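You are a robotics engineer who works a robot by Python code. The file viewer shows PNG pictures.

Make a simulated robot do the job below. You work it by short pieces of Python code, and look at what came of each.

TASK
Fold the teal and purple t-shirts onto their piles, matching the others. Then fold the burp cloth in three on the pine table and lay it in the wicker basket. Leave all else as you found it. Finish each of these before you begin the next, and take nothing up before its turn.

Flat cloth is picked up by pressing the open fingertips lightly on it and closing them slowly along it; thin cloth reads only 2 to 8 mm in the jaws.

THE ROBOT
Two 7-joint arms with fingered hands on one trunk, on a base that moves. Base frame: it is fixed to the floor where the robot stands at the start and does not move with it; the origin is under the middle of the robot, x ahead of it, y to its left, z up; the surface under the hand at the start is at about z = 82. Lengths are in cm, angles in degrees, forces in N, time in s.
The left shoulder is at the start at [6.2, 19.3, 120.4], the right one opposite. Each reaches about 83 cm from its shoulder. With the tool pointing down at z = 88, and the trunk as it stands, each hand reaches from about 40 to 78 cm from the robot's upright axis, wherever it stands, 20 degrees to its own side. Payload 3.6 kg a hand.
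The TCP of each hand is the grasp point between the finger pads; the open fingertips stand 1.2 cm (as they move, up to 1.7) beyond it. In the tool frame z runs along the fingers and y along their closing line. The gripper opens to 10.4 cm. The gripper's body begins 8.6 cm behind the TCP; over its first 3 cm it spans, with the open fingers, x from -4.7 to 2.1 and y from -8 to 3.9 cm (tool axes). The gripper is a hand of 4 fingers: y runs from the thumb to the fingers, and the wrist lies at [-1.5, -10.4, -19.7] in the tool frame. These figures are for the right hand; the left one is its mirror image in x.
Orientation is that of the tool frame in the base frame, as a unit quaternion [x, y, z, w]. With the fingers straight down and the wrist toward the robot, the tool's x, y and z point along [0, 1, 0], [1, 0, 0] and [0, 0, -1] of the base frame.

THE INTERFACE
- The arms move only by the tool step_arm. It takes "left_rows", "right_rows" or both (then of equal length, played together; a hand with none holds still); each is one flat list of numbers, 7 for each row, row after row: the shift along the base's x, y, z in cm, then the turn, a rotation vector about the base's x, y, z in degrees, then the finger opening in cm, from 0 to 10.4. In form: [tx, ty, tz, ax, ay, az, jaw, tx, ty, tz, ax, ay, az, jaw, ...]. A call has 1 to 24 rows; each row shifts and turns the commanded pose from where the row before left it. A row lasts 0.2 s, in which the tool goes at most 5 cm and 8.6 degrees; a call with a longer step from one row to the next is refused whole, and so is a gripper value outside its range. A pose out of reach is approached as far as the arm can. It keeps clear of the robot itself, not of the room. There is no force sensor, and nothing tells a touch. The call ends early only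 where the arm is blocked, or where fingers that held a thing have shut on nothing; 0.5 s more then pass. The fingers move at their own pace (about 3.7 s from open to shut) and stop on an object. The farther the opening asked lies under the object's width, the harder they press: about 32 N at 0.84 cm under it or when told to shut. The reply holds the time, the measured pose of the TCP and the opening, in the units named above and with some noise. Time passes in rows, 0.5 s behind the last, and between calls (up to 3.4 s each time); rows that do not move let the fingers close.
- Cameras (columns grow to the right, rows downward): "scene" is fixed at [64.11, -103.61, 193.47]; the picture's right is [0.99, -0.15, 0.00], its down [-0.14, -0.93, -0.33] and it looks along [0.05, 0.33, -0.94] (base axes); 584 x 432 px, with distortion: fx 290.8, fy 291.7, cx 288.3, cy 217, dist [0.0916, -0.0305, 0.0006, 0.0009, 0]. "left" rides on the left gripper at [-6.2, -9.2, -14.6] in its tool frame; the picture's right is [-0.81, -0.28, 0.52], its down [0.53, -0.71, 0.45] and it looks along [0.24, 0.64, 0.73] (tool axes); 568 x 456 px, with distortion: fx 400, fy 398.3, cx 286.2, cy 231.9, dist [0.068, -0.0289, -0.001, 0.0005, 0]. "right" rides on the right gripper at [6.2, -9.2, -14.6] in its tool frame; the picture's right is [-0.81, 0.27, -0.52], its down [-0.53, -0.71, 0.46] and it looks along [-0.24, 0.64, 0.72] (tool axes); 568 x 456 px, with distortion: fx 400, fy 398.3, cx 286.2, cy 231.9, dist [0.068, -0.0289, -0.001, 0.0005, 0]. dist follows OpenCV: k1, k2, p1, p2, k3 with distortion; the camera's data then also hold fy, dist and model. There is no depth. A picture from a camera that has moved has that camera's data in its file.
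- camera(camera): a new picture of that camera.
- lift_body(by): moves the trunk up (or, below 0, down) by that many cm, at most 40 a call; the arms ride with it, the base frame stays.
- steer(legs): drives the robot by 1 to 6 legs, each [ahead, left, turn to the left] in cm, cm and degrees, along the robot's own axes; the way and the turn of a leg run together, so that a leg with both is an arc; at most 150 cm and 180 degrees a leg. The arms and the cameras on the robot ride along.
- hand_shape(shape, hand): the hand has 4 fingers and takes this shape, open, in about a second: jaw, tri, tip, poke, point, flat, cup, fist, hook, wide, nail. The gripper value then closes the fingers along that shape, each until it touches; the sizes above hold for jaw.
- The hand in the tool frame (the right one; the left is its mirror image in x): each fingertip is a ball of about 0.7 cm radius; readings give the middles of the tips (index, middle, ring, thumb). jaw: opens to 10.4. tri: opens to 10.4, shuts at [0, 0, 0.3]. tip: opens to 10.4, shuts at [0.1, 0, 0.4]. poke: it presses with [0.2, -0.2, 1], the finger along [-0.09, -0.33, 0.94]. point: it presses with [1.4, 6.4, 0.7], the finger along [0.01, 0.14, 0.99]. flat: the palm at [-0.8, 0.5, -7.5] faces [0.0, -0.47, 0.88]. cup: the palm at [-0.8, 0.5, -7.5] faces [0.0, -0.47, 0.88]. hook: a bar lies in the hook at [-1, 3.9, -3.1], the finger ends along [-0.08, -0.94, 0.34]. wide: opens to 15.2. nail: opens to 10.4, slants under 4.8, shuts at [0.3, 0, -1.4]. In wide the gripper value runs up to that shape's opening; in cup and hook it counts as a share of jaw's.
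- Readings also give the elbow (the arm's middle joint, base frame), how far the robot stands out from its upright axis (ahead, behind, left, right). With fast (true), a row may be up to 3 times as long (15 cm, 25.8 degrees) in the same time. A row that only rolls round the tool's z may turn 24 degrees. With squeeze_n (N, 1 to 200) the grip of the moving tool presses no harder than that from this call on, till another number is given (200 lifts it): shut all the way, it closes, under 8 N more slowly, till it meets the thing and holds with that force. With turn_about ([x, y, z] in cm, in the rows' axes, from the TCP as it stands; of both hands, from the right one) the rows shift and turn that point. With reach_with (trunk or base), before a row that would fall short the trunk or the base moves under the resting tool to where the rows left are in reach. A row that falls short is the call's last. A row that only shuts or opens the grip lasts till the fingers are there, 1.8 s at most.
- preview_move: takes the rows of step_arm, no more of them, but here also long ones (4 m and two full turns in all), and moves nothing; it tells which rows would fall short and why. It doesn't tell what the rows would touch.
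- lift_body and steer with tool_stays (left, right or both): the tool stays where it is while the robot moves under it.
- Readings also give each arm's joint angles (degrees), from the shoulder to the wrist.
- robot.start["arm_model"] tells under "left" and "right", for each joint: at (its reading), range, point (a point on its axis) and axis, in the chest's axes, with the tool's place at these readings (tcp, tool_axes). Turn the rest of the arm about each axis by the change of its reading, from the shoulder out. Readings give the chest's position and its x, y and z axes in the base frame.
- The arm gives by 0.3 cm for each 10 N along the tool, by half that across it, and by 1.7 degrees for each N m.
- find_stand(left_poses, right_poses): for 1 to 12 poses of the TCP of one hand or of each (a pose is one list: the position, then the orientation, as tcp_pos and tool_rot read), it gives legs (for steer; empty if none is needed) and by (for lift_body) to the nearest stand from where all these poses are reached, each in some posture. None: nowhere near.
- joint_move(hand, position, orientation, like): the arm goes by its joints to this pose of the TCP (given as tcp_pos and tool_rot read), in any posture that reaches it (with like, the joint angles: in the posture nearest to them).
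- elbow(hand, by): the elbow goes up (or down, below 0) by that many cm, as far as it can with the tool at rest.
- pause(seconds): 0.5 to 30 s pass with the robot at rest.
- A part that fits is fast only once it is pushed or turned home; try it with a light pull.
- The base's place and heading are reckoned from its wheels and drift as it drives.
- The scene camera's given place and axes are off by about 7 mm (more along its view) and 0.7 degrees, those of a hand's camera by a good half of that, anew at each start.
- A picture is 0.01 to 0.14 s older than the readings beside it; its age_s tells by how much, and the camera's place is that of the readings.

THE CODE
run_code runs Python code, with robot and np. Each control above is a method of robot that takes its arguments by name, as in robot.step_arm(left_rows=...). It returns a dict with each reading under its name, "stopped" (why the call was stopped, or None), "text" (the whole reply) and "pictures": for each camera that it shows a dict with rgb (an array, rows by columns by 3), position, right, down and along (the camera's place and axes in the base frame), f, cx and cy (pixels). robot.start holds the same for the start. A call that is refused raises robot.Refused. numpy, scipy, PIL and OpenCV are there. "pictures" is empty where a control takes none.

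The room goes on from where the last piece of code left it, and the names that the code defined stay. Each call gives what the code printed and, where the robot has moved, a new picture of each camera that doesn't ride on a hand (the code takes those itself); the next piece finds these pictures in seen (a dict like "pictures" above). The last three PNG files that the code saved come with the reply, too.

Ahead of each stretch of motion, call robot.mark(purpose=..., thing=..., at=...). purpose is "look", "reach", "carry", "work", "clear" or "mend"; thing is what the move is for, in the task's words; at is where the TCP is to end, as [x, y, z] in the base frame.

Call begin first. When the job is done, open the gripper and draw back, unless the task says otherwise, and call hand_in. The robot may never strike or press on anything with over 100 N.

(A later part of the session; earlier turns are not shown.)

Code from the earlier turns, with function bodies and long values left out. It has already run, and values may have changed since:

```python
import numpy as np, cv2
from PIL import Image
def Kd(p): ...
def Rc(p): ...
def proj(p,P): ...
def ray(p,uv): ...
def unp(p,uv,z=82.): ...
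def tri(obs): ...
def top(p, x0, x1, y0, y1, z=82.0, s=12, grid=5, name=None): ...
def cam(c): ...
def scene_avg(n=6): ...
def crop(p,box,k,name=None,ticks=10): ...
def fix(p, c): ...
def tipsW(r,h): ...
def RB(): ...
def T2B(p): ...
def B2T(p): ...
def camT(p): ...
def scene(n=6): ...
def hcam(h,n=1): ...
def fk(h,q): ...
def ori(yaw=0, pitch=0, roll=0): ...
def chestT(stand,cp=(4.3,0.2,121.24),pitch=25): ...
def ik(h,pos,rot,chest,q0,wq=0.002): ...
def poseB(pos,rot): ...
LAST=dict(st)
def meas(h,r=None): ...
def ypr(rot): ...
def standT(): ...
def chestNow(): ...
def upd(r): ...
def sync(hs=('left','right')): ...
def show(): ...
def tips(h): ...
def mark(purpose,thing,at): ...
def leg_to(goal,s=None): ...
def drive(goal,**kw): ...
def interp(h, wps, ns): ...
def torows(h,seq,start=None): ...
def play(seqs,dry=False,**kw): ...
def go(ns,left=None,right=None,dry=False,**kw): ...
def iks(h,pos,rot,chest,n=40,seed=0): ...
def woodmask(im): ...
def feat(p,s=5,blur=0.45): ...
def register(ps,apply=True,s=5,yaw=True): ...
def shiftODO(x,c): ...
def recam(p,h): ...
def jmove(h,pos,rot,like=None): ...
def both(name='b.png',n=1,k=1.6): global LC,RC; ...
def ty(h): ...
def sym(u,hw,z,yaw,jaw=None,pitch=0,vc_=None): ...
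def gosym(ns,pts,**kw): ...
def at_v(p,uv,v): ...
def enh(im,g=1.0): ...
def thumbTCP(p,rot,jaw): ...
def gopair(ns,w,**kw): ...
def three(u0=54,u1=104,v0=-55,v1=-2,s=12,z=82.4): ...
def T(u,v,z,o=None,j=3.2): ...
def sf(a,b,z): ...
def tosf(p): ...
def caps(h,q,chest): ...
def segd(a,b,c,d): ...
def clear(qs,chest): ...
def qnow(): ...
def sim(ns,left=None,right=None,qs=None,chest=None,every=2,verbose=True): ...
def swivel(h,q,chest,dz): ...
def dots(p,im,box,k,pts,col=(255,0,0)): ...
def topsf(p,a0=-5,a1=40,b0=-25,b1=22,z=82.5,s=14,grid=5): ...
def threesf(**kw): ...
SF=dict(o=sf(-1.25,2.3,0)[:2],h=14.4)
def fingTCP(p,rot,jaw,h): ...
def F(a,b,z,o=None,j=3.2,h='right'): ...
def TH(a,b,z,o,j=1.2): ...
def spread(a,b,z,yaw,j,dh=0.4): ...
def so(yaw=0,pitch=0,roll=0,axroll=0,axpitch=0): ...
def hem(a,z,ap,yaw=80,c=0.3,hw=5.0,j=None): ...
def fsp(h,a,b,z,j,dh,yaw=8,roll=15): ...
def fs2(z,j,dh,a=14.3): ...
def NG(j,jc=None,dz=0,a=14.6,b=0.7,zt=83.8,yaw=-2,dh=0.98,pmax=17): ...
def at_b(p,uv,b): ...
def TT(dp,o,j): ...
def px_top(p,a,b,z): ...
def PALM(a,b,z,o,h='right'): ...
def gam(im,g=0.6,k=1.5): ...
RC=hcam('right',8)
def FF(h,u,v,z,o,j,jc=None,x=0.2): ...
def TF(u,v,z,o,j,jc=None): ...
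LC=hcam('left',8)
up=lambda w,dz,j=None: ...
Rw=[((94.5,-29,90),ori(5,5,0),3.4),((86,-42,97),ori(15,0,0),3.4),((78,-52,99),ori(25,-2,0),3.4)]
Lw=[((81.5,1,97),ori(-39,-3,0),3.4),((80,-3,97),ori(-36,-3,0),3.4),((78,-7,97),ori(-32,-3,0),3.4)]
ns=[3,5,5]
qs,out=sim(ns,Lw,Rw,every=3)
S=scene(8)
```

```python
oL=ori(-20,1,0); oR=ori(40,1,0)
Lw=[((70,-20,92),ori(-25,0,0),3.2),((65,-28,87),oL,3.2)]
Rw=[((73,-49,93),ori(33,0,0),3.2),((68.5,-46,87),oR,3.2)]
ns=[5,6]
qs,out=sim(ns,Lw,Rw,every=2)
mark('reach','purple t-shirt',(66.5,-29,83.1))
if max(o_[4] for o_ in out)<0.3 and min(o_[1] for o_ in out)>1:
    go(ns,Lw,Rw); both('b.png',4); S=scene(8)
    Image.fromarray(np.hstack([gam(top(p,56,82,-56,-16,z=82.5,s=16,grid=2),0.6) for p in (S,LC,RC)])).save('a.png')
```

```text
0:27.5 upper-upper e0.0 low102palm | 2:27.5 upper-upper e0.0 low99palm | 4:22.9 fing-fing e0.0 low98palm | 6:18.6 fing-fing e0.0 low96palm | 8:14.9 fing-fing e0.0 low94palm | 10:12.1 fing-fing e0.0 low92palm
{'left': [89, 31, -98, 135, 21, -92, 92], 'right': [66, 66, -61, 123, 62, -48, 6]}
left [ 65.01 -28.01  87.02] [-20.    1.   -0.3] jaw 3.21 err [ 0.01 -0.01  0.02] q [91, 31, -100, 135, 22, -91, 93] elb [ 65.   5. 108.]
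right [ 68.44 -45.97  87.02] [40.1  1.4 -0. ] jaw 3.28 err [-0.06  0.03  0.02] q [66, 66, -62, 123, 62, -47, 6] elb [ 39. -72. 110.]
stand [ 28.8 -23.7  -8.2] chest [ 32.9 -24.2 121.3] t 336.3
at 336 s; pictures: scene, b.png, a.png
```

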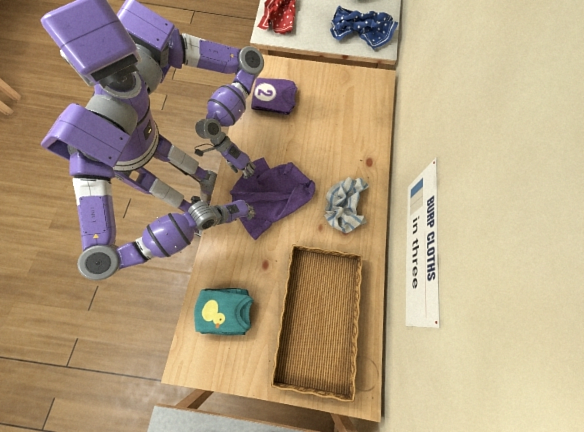

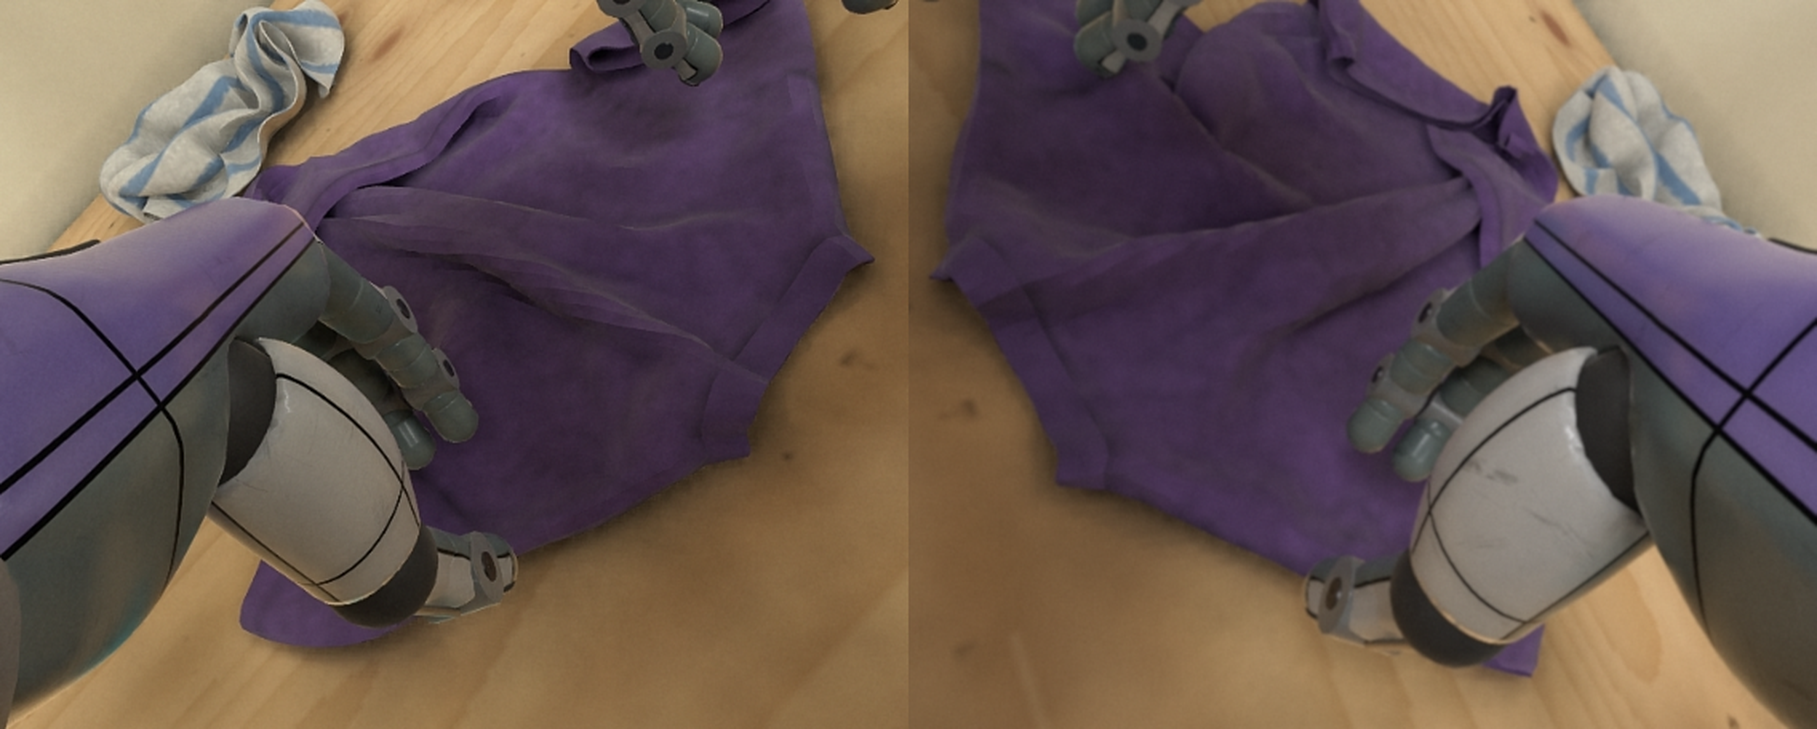

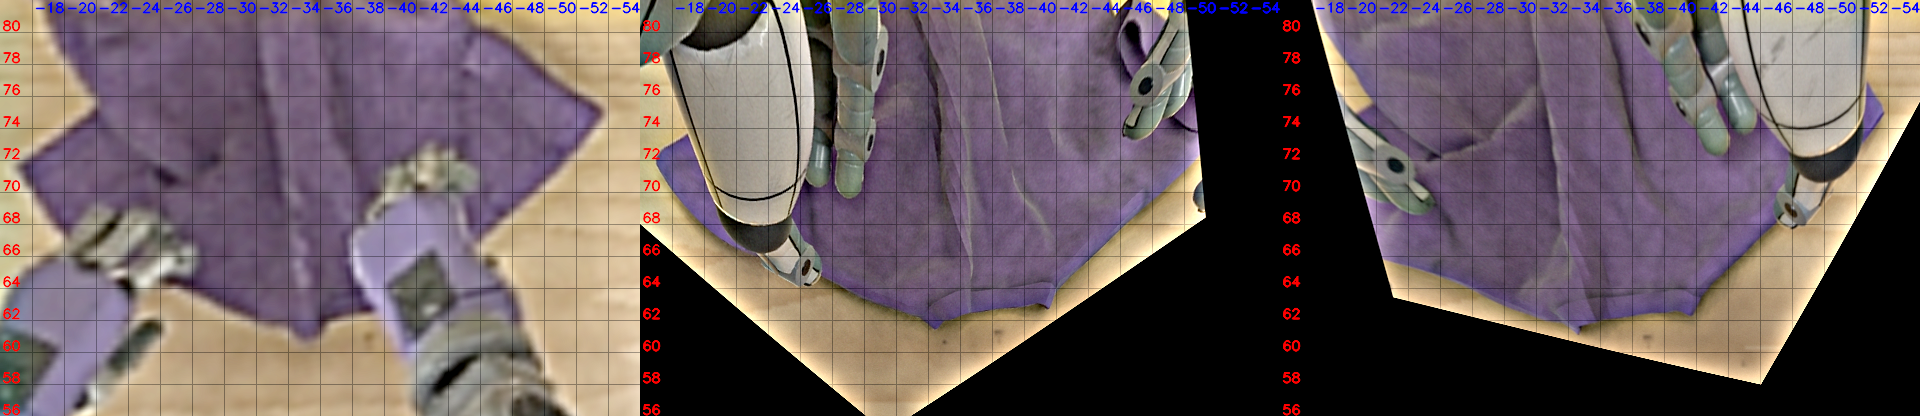

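```python
oL=ori(-20,0.5,0); oR=ori(42,0.5,0)
pl=TF(65.2,-27.3,83.03,oL,3.6); pr=TF(68.9,-46.15,83.03,oR,3.6)
go([3,3],left=[up(pl,1.5),pl],right=[up(pr,1.5),pr])
go([9,3],left=[(pl[0]+[0,0,.05],None,0),(None,)],right=[(pr[0]+[0,0,.05],None,0),(None,)],squeeze_n=20)
print(LAST['left_fingertips'],LAST['right_fingertips'])
mark('work','purple t-shirt',(63,-13,84))
go([5],left=[((69.5,-26,90),ori(-20,3,0),0)],right=[((72,-45,90),ori(35,3,0),0)])
both('b.png',2)
```

```text
left [ 67.52 -28.12  83.32] [-20.1   0.9   0.1] jaw 3.61 err [0.02 0.01 0.29] q [89, 32, -102, 127, 19, -84, 92] elb [ 64.   5. 108.]
right [ 70.74 -44.46  83.32] [42.2  0.7 -0.1] jaw 3.54 err [0.02 0.05 0.29] q [66, 59, -64, 114, 60, -46, 2] elb [ 41. -70. 107.]
stand [ 28.8 -23.7  -8.2] chest [ 32.9 -24.2 121.2] t 337.9
left [ 67.49 -28.16  83.3 ] [-20.2   0.8  -0.2] jaw 0.48 err [-0.01 -0.03  0.22] q [89, 32, -102, 127, 19, -83, 92] elb [ 64.   5. 108.]
right [ 70.75 -44.49  83.27] [42.2  0.9 -0.1] jaw 0.34 err [0.03 0.03 0.19] q [66, 59, -64, 114, 60, -46, 2] elb [ 41. -70. 107.]
stand [ 28.8 -23.7  -8.2] chest [ 32.9 -24.3 121.2] t 341.2
[[-0.37, 1.06, 0.41], [1.12, 0.92, 0.32], [2.72, 0.41, 0.01], [-0.1, -0.56, 0.11]] [[0.73, 0.61, 0.27], [-1.06, 0.74, 0.18], [-2.73, 0.31, 0.01], [0.09, 0.05, 0.05]]
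left [ 69.51 -25.93  90.  ] [-20.2   2.9  -0. ] jaw 0.44 err [ 0.01  0.07 -0.  ] q [97, 38, -97, 134, 27, -85, 88] elb [ 64.   8. 112.]
right [ 71.99 -44.94  90.05] [35.2  3.2  0.2] jaw 0.29 err [-0.01  0.06  0.05] q [70, 62, -58, 121, 60, -52, 12] elb [ 41. -71. 109.]
stand [ 28.8 -23.7  -8.2] chest [ 32.9 -24.2 121.2] t 342.6
at 343 s; pictures: scene, b.png
```

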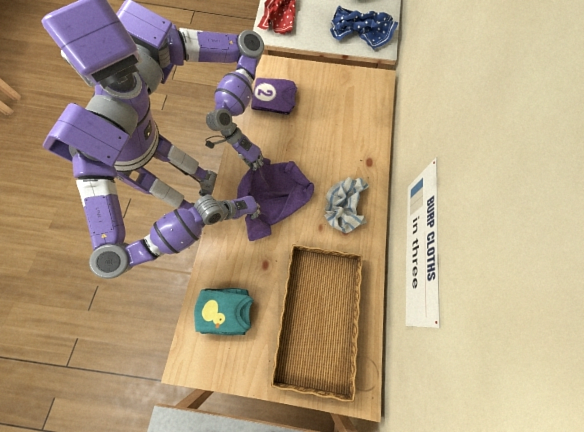

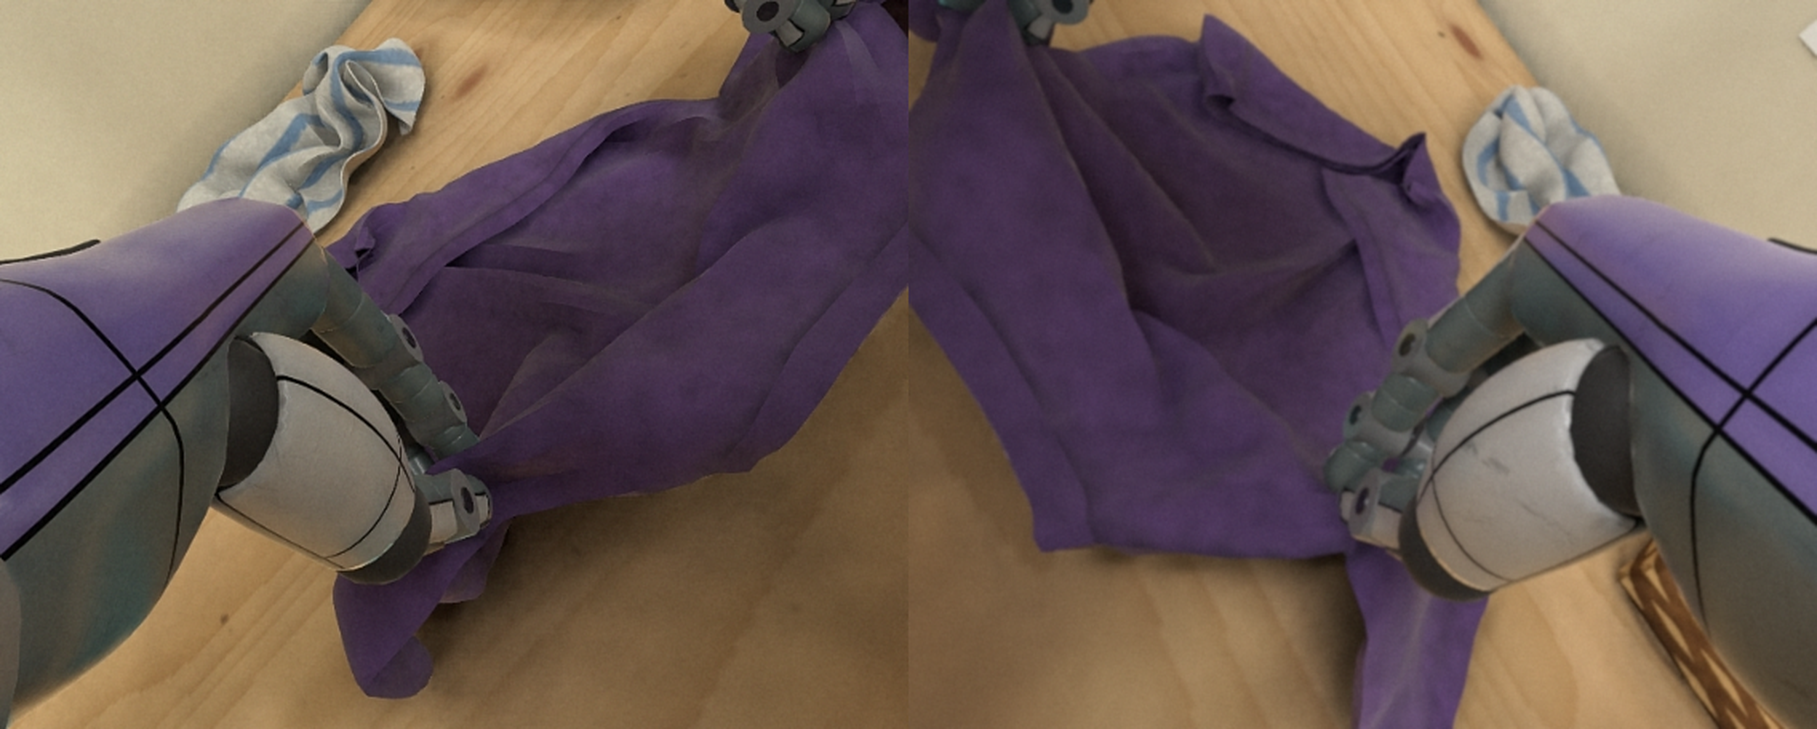

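```python
SF.update(o=np.array([58.,-24.]),h=-8.)
def sh(a,z,p,c=0,hw=10.3,yaw=18,j=0): return (sf(a,c+hw,z),so(-yaw,p,0),j),(sf(a,c-hw,z),so(yaw,p,0),j)
w=[sh(21,101,8,c=-5,hw=10,yaw=22),sh(30,113,16,c=-1.5,yaw=18),sh(34,121,22,c=0,yaw=16)]
ns=[6,6,5]
qs,out=sim(ns,[x[0] for x in w],[x[1] for x in w],every=2)
if max(o_[4] for o_ in out)<0.3 and min(o_[1] for o_ in out)>1:
    gopair(ns,w); both('b.png',3); S=scene(8); Image.fromarray(gam(crop(S,(240,60,380,230),6))).save('a.png')
```

```text
0:13.2 cam-cam e0.0 low97palm | 2:13.0 cam-cam e0.0 low101palm | 4:12.9 cam-cam e0.0 low104upper | 6:12.9 cam-cam e0.0 low105upper | 8:13.0 cam-cam e0.0 low106upper | 10:12.9 cam-cam e0.0 low108upper | 12:12.7 cam-cam e0.0 low110upper | 14:12.6 cam-cam e0.0 low111upper | 16:12.4 cam-cam e0.0 low113upper
{'left': [126, 48, -78, 98, 65, -62, 41], 'right': [107, 29, -50, 97, 46, -81, 37]}
STOPPED: stopped in row 8 (right hand): the held thing left the tool; the commanded pose is now the measured one
SHORT ['left', 'right']
clock: 344.7
left_tcp_pos: [71.97, -44.0, 103.43]
left_tool_rot: [0.925, 0.37, 0.032, 0.076]
left_grip_width: 0.44
left_shape: jaw
left_fingertips: [[-0.37, 1.06, 0.41], [1.11, 0.78, 0.37], [2.79, 0.41, 0.0], [-0.12, -0.52, 0.16]]
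left_joint angles: [113.0, 52.4, -86.1, 122.6, 52.5, -63.7, 57.2]
left_elbow: [63.4, -4.3, 119.9]
right_tcp_pos: [63.01, -62.19, 103.49]
right_tool_rot: [0.727, 0.681, 0.057, 0.062]
right_grip_width: 0.0
right_shape: jaw
right_fingertips: [[0.63, 0.59, 0.39], [-1.08, 0.4, 0.35], [-2.73, 0.31, 0.01], [-0.13, -0.21, 0.16]]
right_joint angles: [84.9, 47.0, -52.3, 123.7, 47.8, -78.9, 43.0]
right_elbow: [27.8, -78.9, 110.4]
left joints allow a turn about the tool's z of: [210.0, -120.0]
right joints allow a turn about the tool's z of: [120.0, -210.0]
trunk travel left (down, up): [-43.5, 10.1]
robot x, y, heading: [20.79, -30.91, -25.2]
stands out: [57.0, 26.0, 49.0, 48.0]
chest position: [24.54, -32.65, 121.23]
chest axes: [[0.8208, -0.3846, -0.4223], [0.4243, 0.9055, -0.0001], [0.3824, -0.179, 0.9065]]
stopped in row 8 (right hand): the held thing left the tool; the commanded pose is now the measured one
left [ 81.61 -21.22 103.43] [-29.4   9.5   0.2] jaw 0.44 err [-11.49  -2.69 -17.57] q [113, 52, -86, 123, 52, -64, 57] elb [ 62.  14. 120.]
right [ 78.36 -41.24 103.49] [13.3  9.7 -0.1] jaw 0.0 err [-11.88  -2.31 -17.51] q [85, 47, -52, 124, 48, -79, 43] elb [ 50. -68. 110.]
stand [ 28.8 -23.7  -8.2] chest [ 32.9 -24.2 121.2] t 344.7
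Traceback (most recent call last):
  File "code123", line 7, in <module>
    gopair(ns,w); both('b.png',3); S=scene(8); Image.fromarray(gam(crop(S,(240,60,380,230),6))).save('a.png')
    ~~~~~~^^^^^^
  File "code22", line 5, in gopair
    def gopair(ns,w,**kw): return go(ns,left=[x[0] for x in w],right=[x[1] for x in w],**kw)
                                  ~~^^^^^^^^^^^^^^^^^^^^^^^^^^^^^^^^^^^^^^^^^^^^^^^^^^^^^^^^
  File "code8", line 71, in go
    r=play(seqs,dry=dry,**kw)
  File "code8", line 67, in play
    print('SHORT',bad); print(r['text']); show(); sync(list(seqs)); raise RuntimeError('stopped')
                                                                    ^^^^^^^^^^^^^^^^^^^^^^^^^^^^^
RuntimeError: stopped
at 345 s; pictures: scene
```

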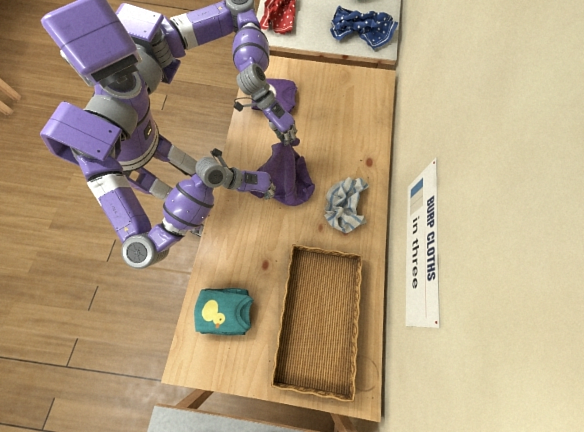

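```python
both('b.png',6); S=scene(8); Image.fromarray(gam(crop(S,(240,120,330,220),9))).save('a.png')
```

```text
at 348 s; pictures: b.png, a.png
```

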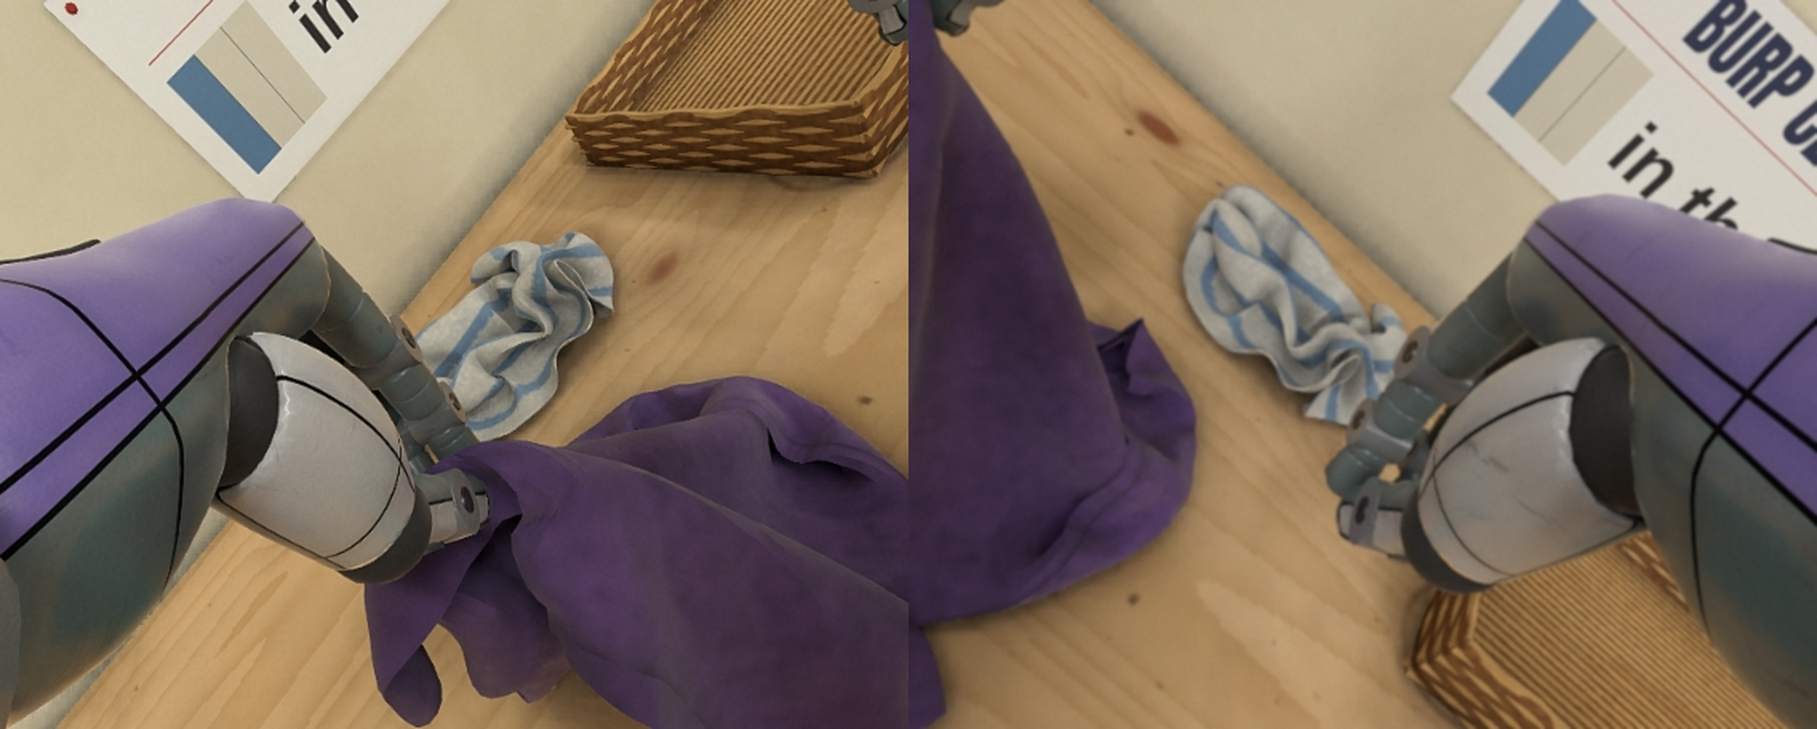

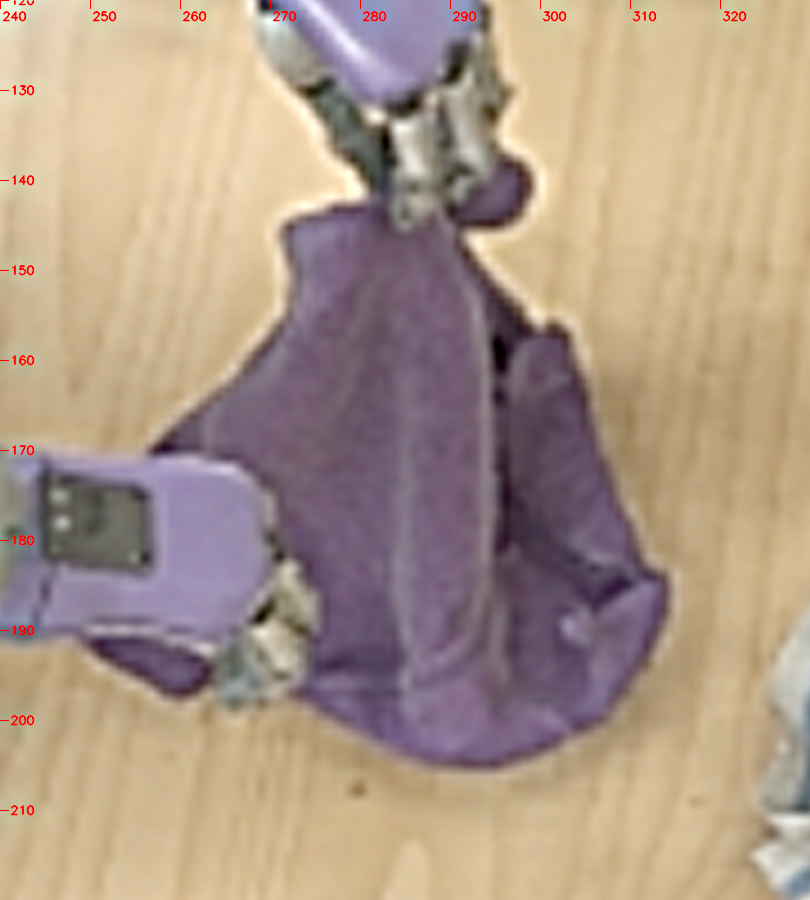

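```python
mark('mend','purple t-shirt',(85,-25,102))
Lw=[((86,-17,113),ori(-17,18,0),0),((88,-14,122),ori(-5,26,0),0)]
Rw=[((79,-43,103.5),ori(13,20,5),3),((80,-43,103),ori(15,30,12),6)]
ns=[5,5]
qs,out=sim(ns,Lw,Rw,every=2)
if max(o_[4] for o_ in out)<0.3 and min(o_[1] for o_ in out)>1:
    go(ns,Lw,Rw); both('b.png',4); S=scene(8); Image.fromarray(gam(crop(S,(250,50,350,200),7))).save('a.png')
```

```text
1:16.5 cam-cam e0.0 low105upper | 3:19.8 cam-cam e0.0 low104upper | 5:22.7 cam-cam e0.0 low104upper | 7:25.7 cam-cam e0.0 low104upper | 9:27.5 upper-upper e0.0 low103upper
{'left': [129, 53, -78, 117, 50, -81, 66], 'right': [67, 60, -45, 124, 43, -40, 42]}
left [ 87.99 -14.01 122.01] [-4.8 26.1 -0.1] jaw 0.38 err [-0.01 -0.01  0.01] q [128, 53, -76, 117, 50, -82, 66] elb [ 61.  15. 126.]
right [ 79.94 -43.03 103.01] [14.9 30.1 12. ] jaw 5.79 err [-0.06 -0.03  0.01] q [66, 60, -44, 124, 43, -40, 41] elb [ 41. -71. 108.]
stand [ 28.8 -23.7  -8.2] chest [ 32.9 -24.3 121.2] t 350.2
at 352 s; pictures: scene, b.png, a.png
```

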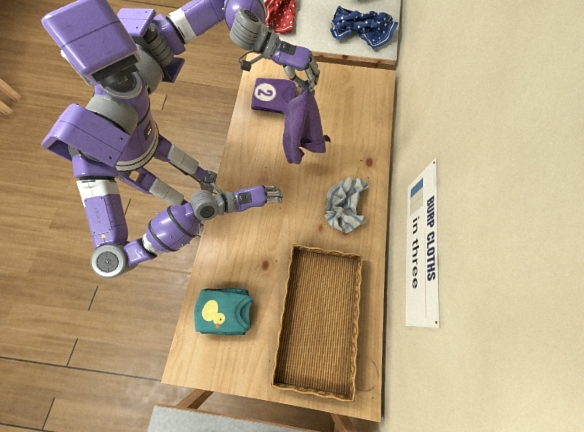

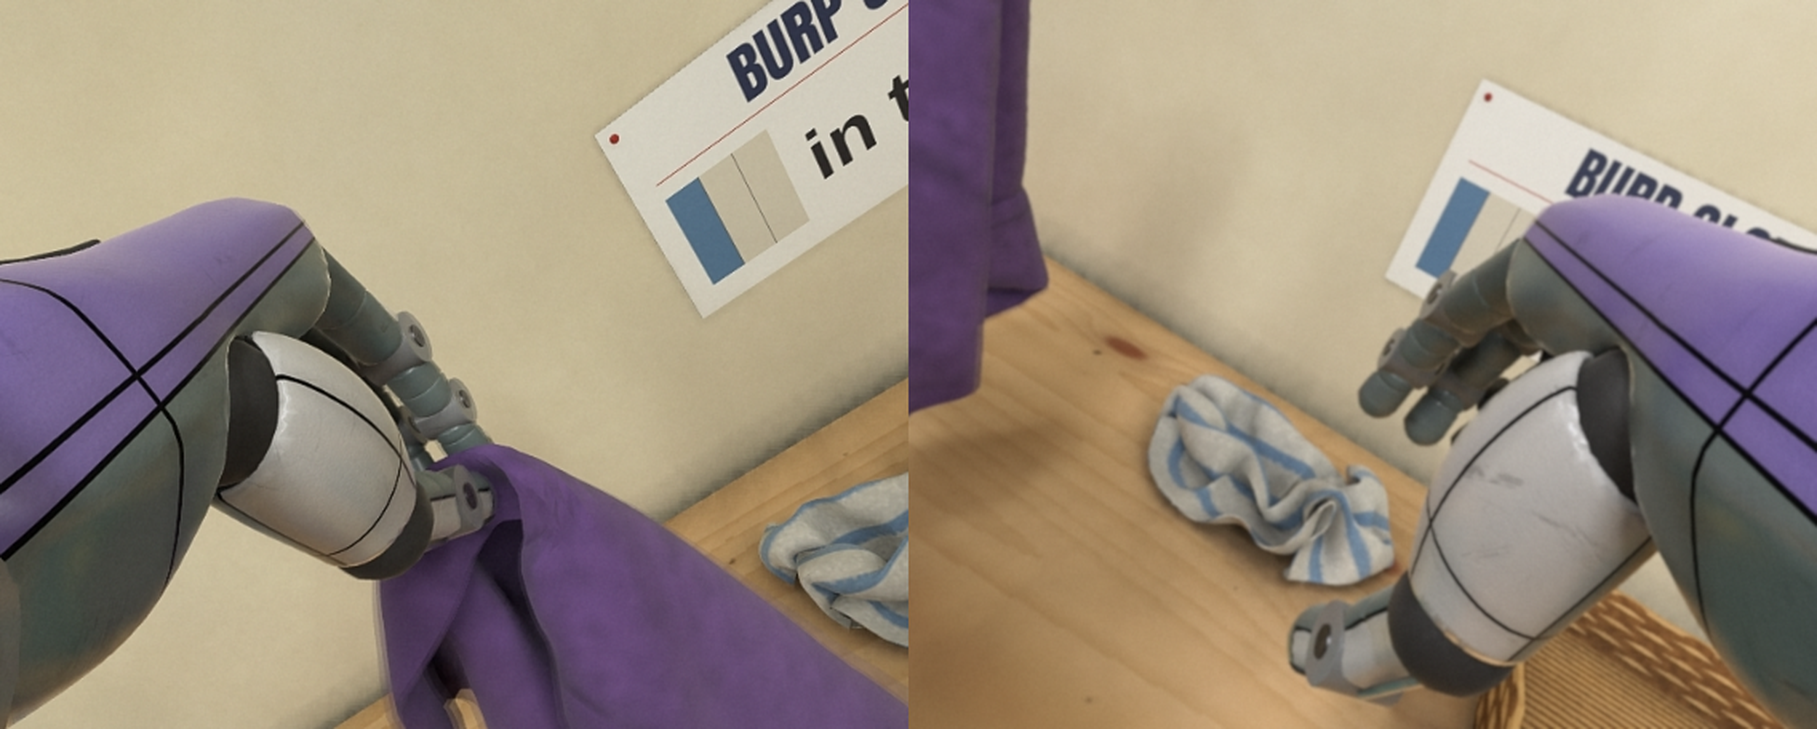

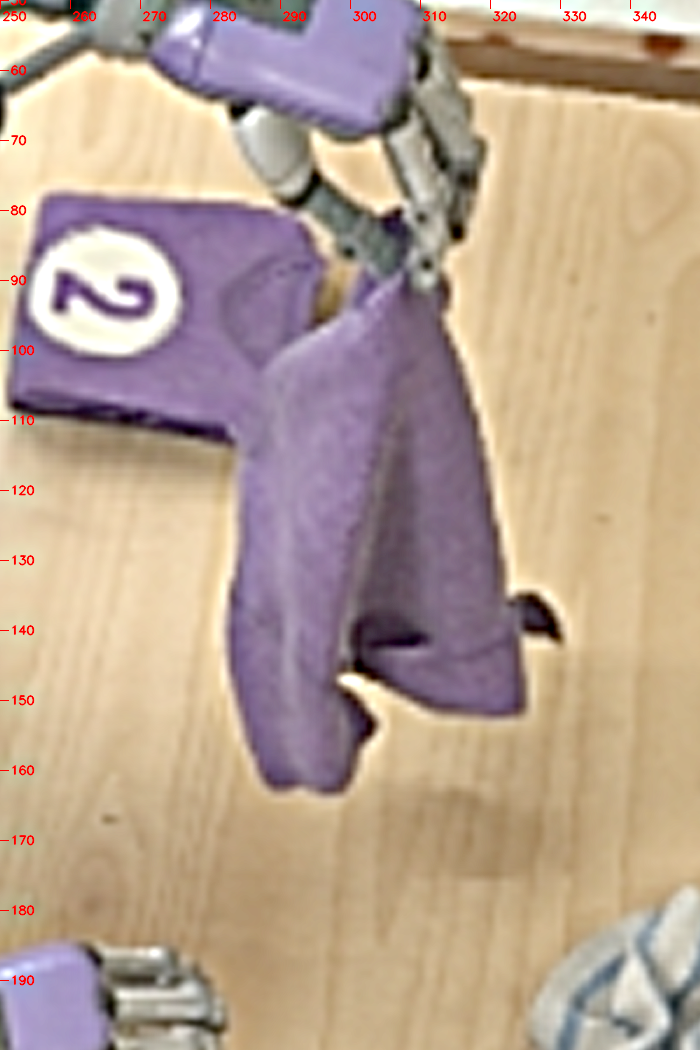

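```python
Rw=[((80,-35,102),ori(42,25,22),6)]
ns=[7]
qs,out=sim(ns,None,Rw,every=2)
if max(o_[4] for o_ in out)<0.3 and min(o_[1] for o_ in out)>1:
    go(ns,None,Rw); both('b.png',6); S=scene(8); Image.fromarray(gam(crop(RC,(0,0,400,400),3),0.5)).save('a.png'); print(RC['position'])
```

```text
0:27.5 upper-upper e0.0 low103upper | 2:27.1 thumb-fing e0.0 low103upper | 4:25.2 thumb-fing e0.0 low102upper | 6:23.2 thumb-fing e0.0 low101upper
{'left': [128, 53, -76, 117, 50, -82, 66], 'right': [75, 44, -47, 101, 98, -49, -14]}
left [ 87.97 -14.02 122.01] [-5.  26.1  0.1] jaw 0.3 err [-0.03 -0.02  0.01] q [128, 53, -76, 117, 50, -82, 66] elb [ 61.  15. 126.]
right [ 80.   -35.07 102.07] [42.2 25.2 21.7] jaw 5.82 err [-0.   -0.07  0.07] q [79, 46, -52, 101, 101, -45, -15] elb [ 49. -67. 108.]
stand [ 28.8 -23.7  -8.2] chest [ 32.9 -24.3 121.2] t 354.0
[ 68.65224917 -44.75948787 112.54072073]
at 354 s; pictures: scene, b.png, a.png
```

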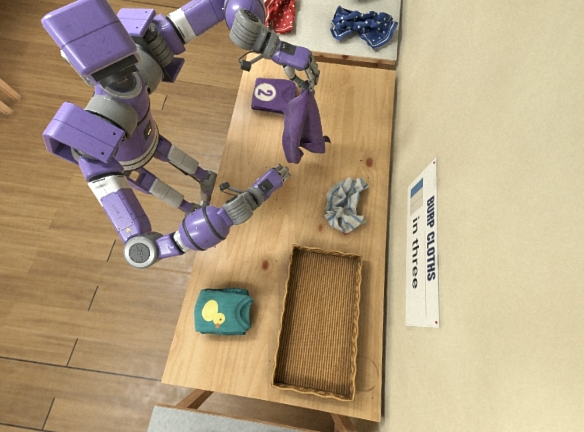

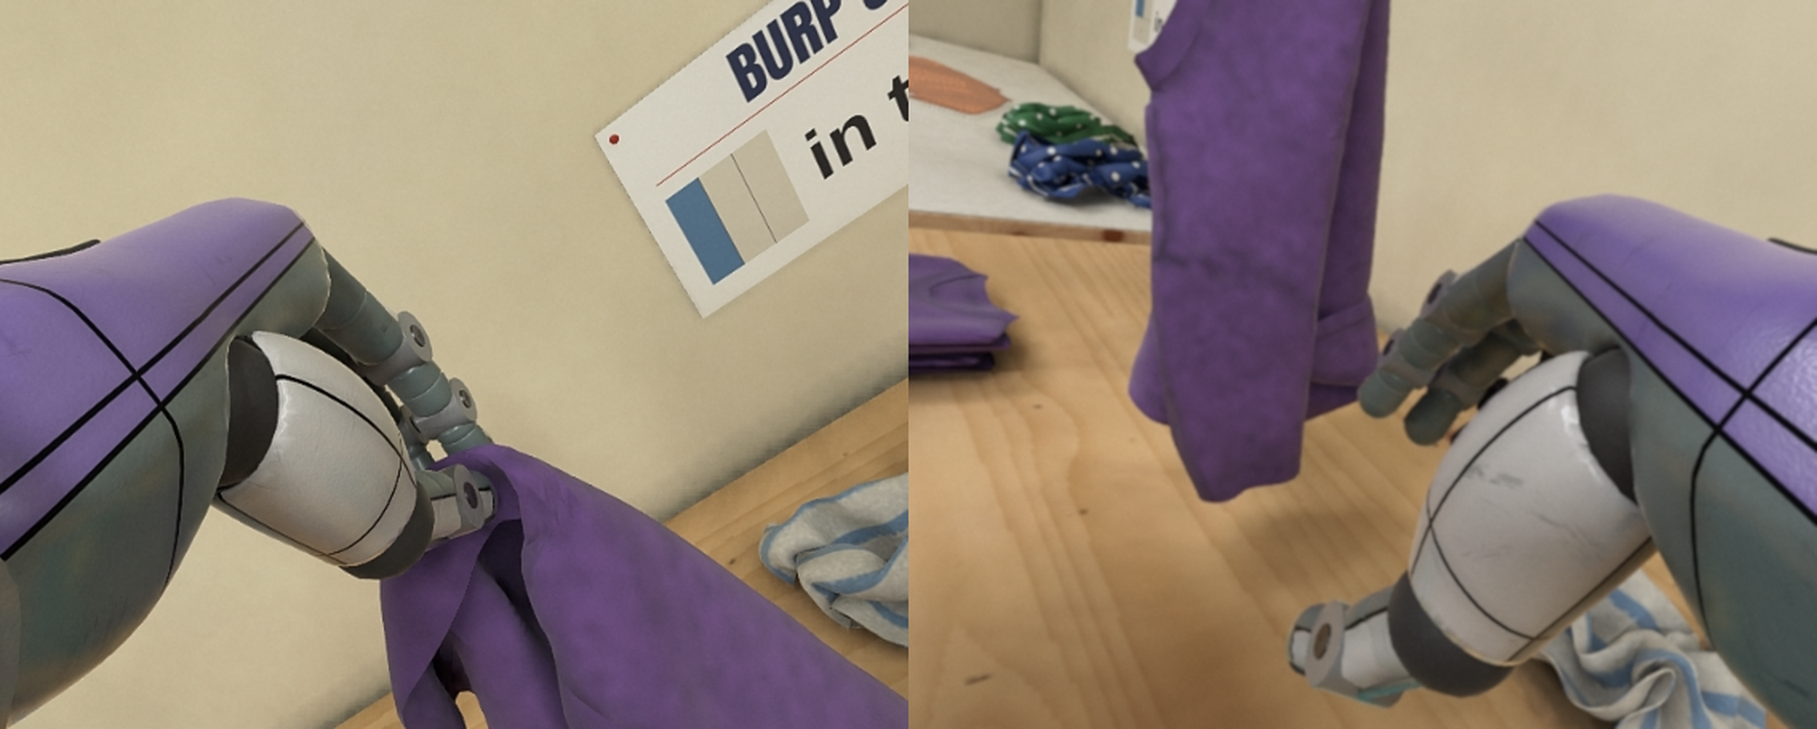

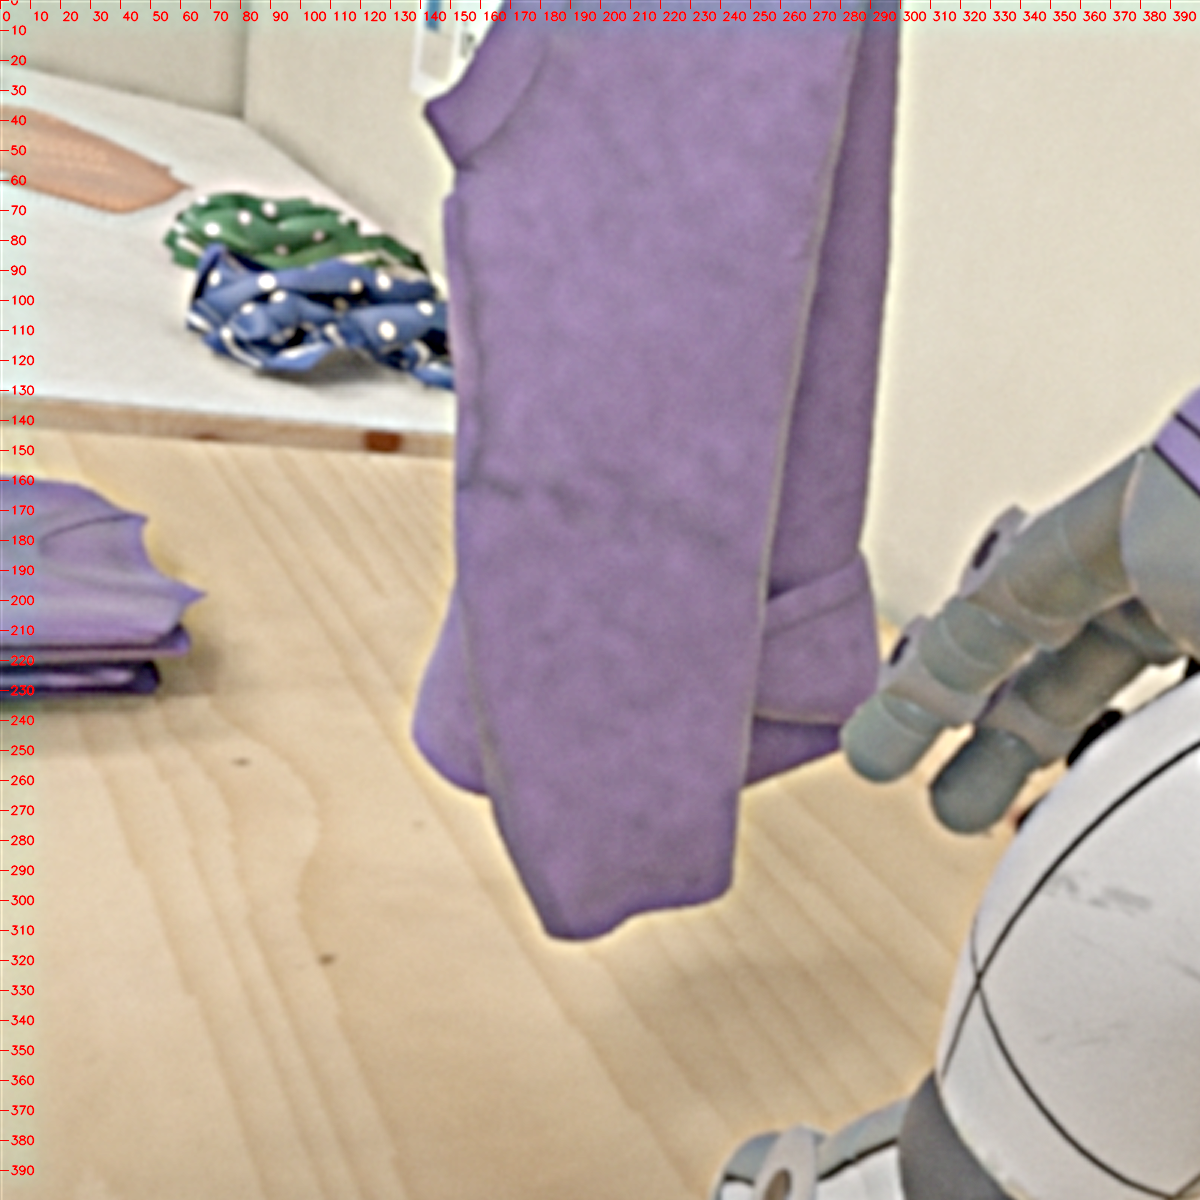

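```python
def on_sil(pA,uvA,pB,poly):
    v=ray(pA,uvA)[0]; ts=np.linspace(15,70,1100); X=pA['position']+ts[:,None]*v; uv=proj(pB,X)
    poly=np.array(poly,float); xs=np.interp(uv[:,1],poly[:,1],poly[:,0]); i=np.argmin(abs(uv[:,0]-xs)); return np.round(X[i],1),np.round(uv[i])
silS=[(288,102),(284,112),(284,125),(282.5,138),(283,146),(286,158),(288,162)]
for uv in [(141,36),(148,70),(152,120),(152,160),(152,200),(162,262),(182,310)]: print(uv,on_sil(RC,uv,S,silS))
silR=[(308,92),(302,120),(298,146),(300,160)]
for uv in [(282,30),(265,130),(252,220),(243,295)]: print('fold',uv,on_sil(RC,uv,S,silR))
ch=chestNow(); q=qnow()
for yaw in(25,40,55):
    ql,e,el=ik('left',(86,-20,122),ori(yaw,26,0),ch,q['left']); print('L',yaw,np.round(ql),round(e,2),np.round(el))
for yaw,ro in[(-65,60),(-65,45),(-80,60),(-50,55)]:
    qr,e,el=ik('right',(81,-21,103),ori(yaw,10,ro),ch,q['right']); print('R',yaw,ro,np.round(qr),round(e,2),np.round(el),clear({'left':ql,'right':qr},ch))
```

```text
(141, 36) (array([ 80.9, -11.3, 109.4]), array([287., 106.]))
(148, 70) (array([ 80.5, -14.5, 107.7]), array([284., 116.]))
(152, 120) (array([ 80.7, -15.9, 104.5]), array([284., 126.]))
(152, 160) (array([ 80.6, -17.1, 101.9]), array([283., 133.]))
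(152, 200) (array([ 80.5, -18.3,  99.2]), array([283., 140.]))
(162, 262) (array([ 81.4, -19.9,  94.5]), array([284., 151.]))
(182, 310) (array([ 82.9, -21.8,  90.9]), array([287., 161.]))
fold (282, 30) (array([ 87.3, -19.6, 112.9]), array([302., 122.]))
fold (265, 130) (array([ 87. , -21. , 106.3]), array([299., 137.]))
fold (252, 220) (array([ 87.2, -22.1,  99.2]), array([299., 151.]))
fold (243, 295) (array([ 88.1, -22.6,  91.9]), array([300., 163.]))
L 25 [ 135.   27.  -86.  106.   48. -115.   95.] 0.0 [ 66.   2. 131.]
L 40 [ 147.   18. -103.   96.   63. -115.  110.] 0.0 [ 64.  -2. 136.]
L 55 [ 153.    7. -116.   83.   78. -115.  118.] 0.0 [ 63.  -8. 139.]
R -65 60 [ 33. -23. -44. 110. 117.  73. -80.] 0.0 [ 40. -31.  93.] (np.float64(14.241818102260233), 'thumb', 'fing')
R -65 45 [  68.   -8.  -63.  105.  -30. -115.  113.] 0.0 [ 55. -40.  99.] (np.float64(11.832503118002155), 'upper', 'fore2')
R -80 60 [  65.  -11.  -68.   97.  -46. -115.  129.] 0.0 [ 53. -38.  98.] (np.float64(13.565949965710185), 'upper', 'fore2')
R -50 55 [ 50.  -4. -51. 117. -34. -86.  99.] 0.0 [ 47. -41.  93.] (np.float64(13.270469275813415), 'thumb', 'fing')
at 354 s; pictures: none, as the robot has not moved
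```

```python
Lw=[((85,-32,119),ori(10,26,0),0),((77,-25,105),ori(12,18,0),0),((69,-16,92),ori(5,8,0),0),((66,-12,87),ori(-5,4,0),0)]
Rw=[((73,-53,102),ori(38,15,8),5),((70,-55,100),ori(36,8,0),4.6),((69,-52,98),ori(34,3,0),4.6),((68,-48,96),ori(30,0,0),4.6)]
ns=[7,5,5,4]
qs,out=sim(ns,Lw,Rw,every=2)
if max(o_[4] for o_ in out)<0.3 and min(o_[1] for o_ in out)>1:
    go(ns,Lw,Rw); both('b.png',4); S=scene(8)
    Image.fromarray(np.hstack([gam(top(p,54,102,-55,-5,z=83,s=13),0.6) for p in (S,LC,RC)])).save('a.png')
```

```text
0:22.3 thumb-fing e0.0 low104upper | 2:21.2 thumb-fing e0.0 low106palm | 4:19.7 cam-fing e0.0 low106palm | 6:18.0 cam-fing e0.0 low106palm | 8:17.4 cam-fing e0.0 low106palm | 10:17.9 cam-fing e0.0 low106palm | 12:20.2 cam-fing e0.0 low105palm | 14:22.9 cam-cam e0.0 low102palm | 16:24.9 cam-cam e0.7 low97palm | 18:26.1 cam-cam e1.5 low94palm | 20:26.7 cam-cam e1.5 low92palm
{'left': [76, 62, -89, 144, 12, -84, 90], 'right': [73, 71, -52, 131, 67, -60, 19]}
at 354 s; pictures: none, as the robot has not moved
```

```python
Lw=[((86,-32,119),ori(10,26,0),0),((80,-24,105),ori(10,16,0),0),((74,-15,92),ori(-3,5,0),0),((71,-10,87),ori(-15,2,0),0)]
Rw=[((73,-53,102),ori(38,15,8),5),((71,-55,100),ori(36,8,0),4.6),((71,-52,98),ori(34,3,0),4.6),((71,-47,96),ori(30,0,0),4.6)]
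qs,out=sim(ns,Lw,Rw,every=2)
if max(o_[4] for o_ in out)<0.3 and min(o_[1] for o_ in out)>1:
    go(ns,Lw,Rw); both('b.png',4); S=scene(8)
    Image.fromarray(np.hstack([gam(top(p,54,102,-55,-5,z=83,s=13),0.6) for p in (S,LC,RC)])).save('a.png')
```

```text
0:22.2 thumb-fing e0.0 low104upper | 2:21.2 thumb-fing e0.0 low106palm | 4:19.5 cam-fing e0.0 low106palm | 6:17.9 cam-fing e0.0 low106palm | 8:17.7 cam-fing e0.0 low106palm | 10:18.8 cam-fing e0.0 low106palm | 12:21.3 cam-fing e0.0 low105palm | 14:24.8 cam-fing e0.0 low102palm | 16:27.5 upper-upper e0.0 low97palm | 18:27.5 upper-upper e0.0 low94palm | 20:27.5 upper-upper e0.0 low92palm
{'left': [99, 70, -107, 138, 21, -62, 82], 'right': [76, 65, -54, 126, 66, -63, 19]}
left [70.97 -9.95 86.98] [-14.9   2.    0.1] jaw 0.3 err [-0.03  0.05 -0.02] q [105, 69, -114, 138, 20, -62, 85] elb [ 55.  21. 117.]
right [ 71.03 -47.01  96.  ] [29.9  0.1 -0.2] jaw 4.6 err [ 0.03 -0.01 -0.  ] q [76, 65, -54, 126, 66, -64, 19] elb [ 41. -72. 112.]
stand [ 28.8 -23.7  -8.2] chest [ 33.  -24.3 121.2] t 358.7
at 359 s; pictures: scene, b.png, a.png
```

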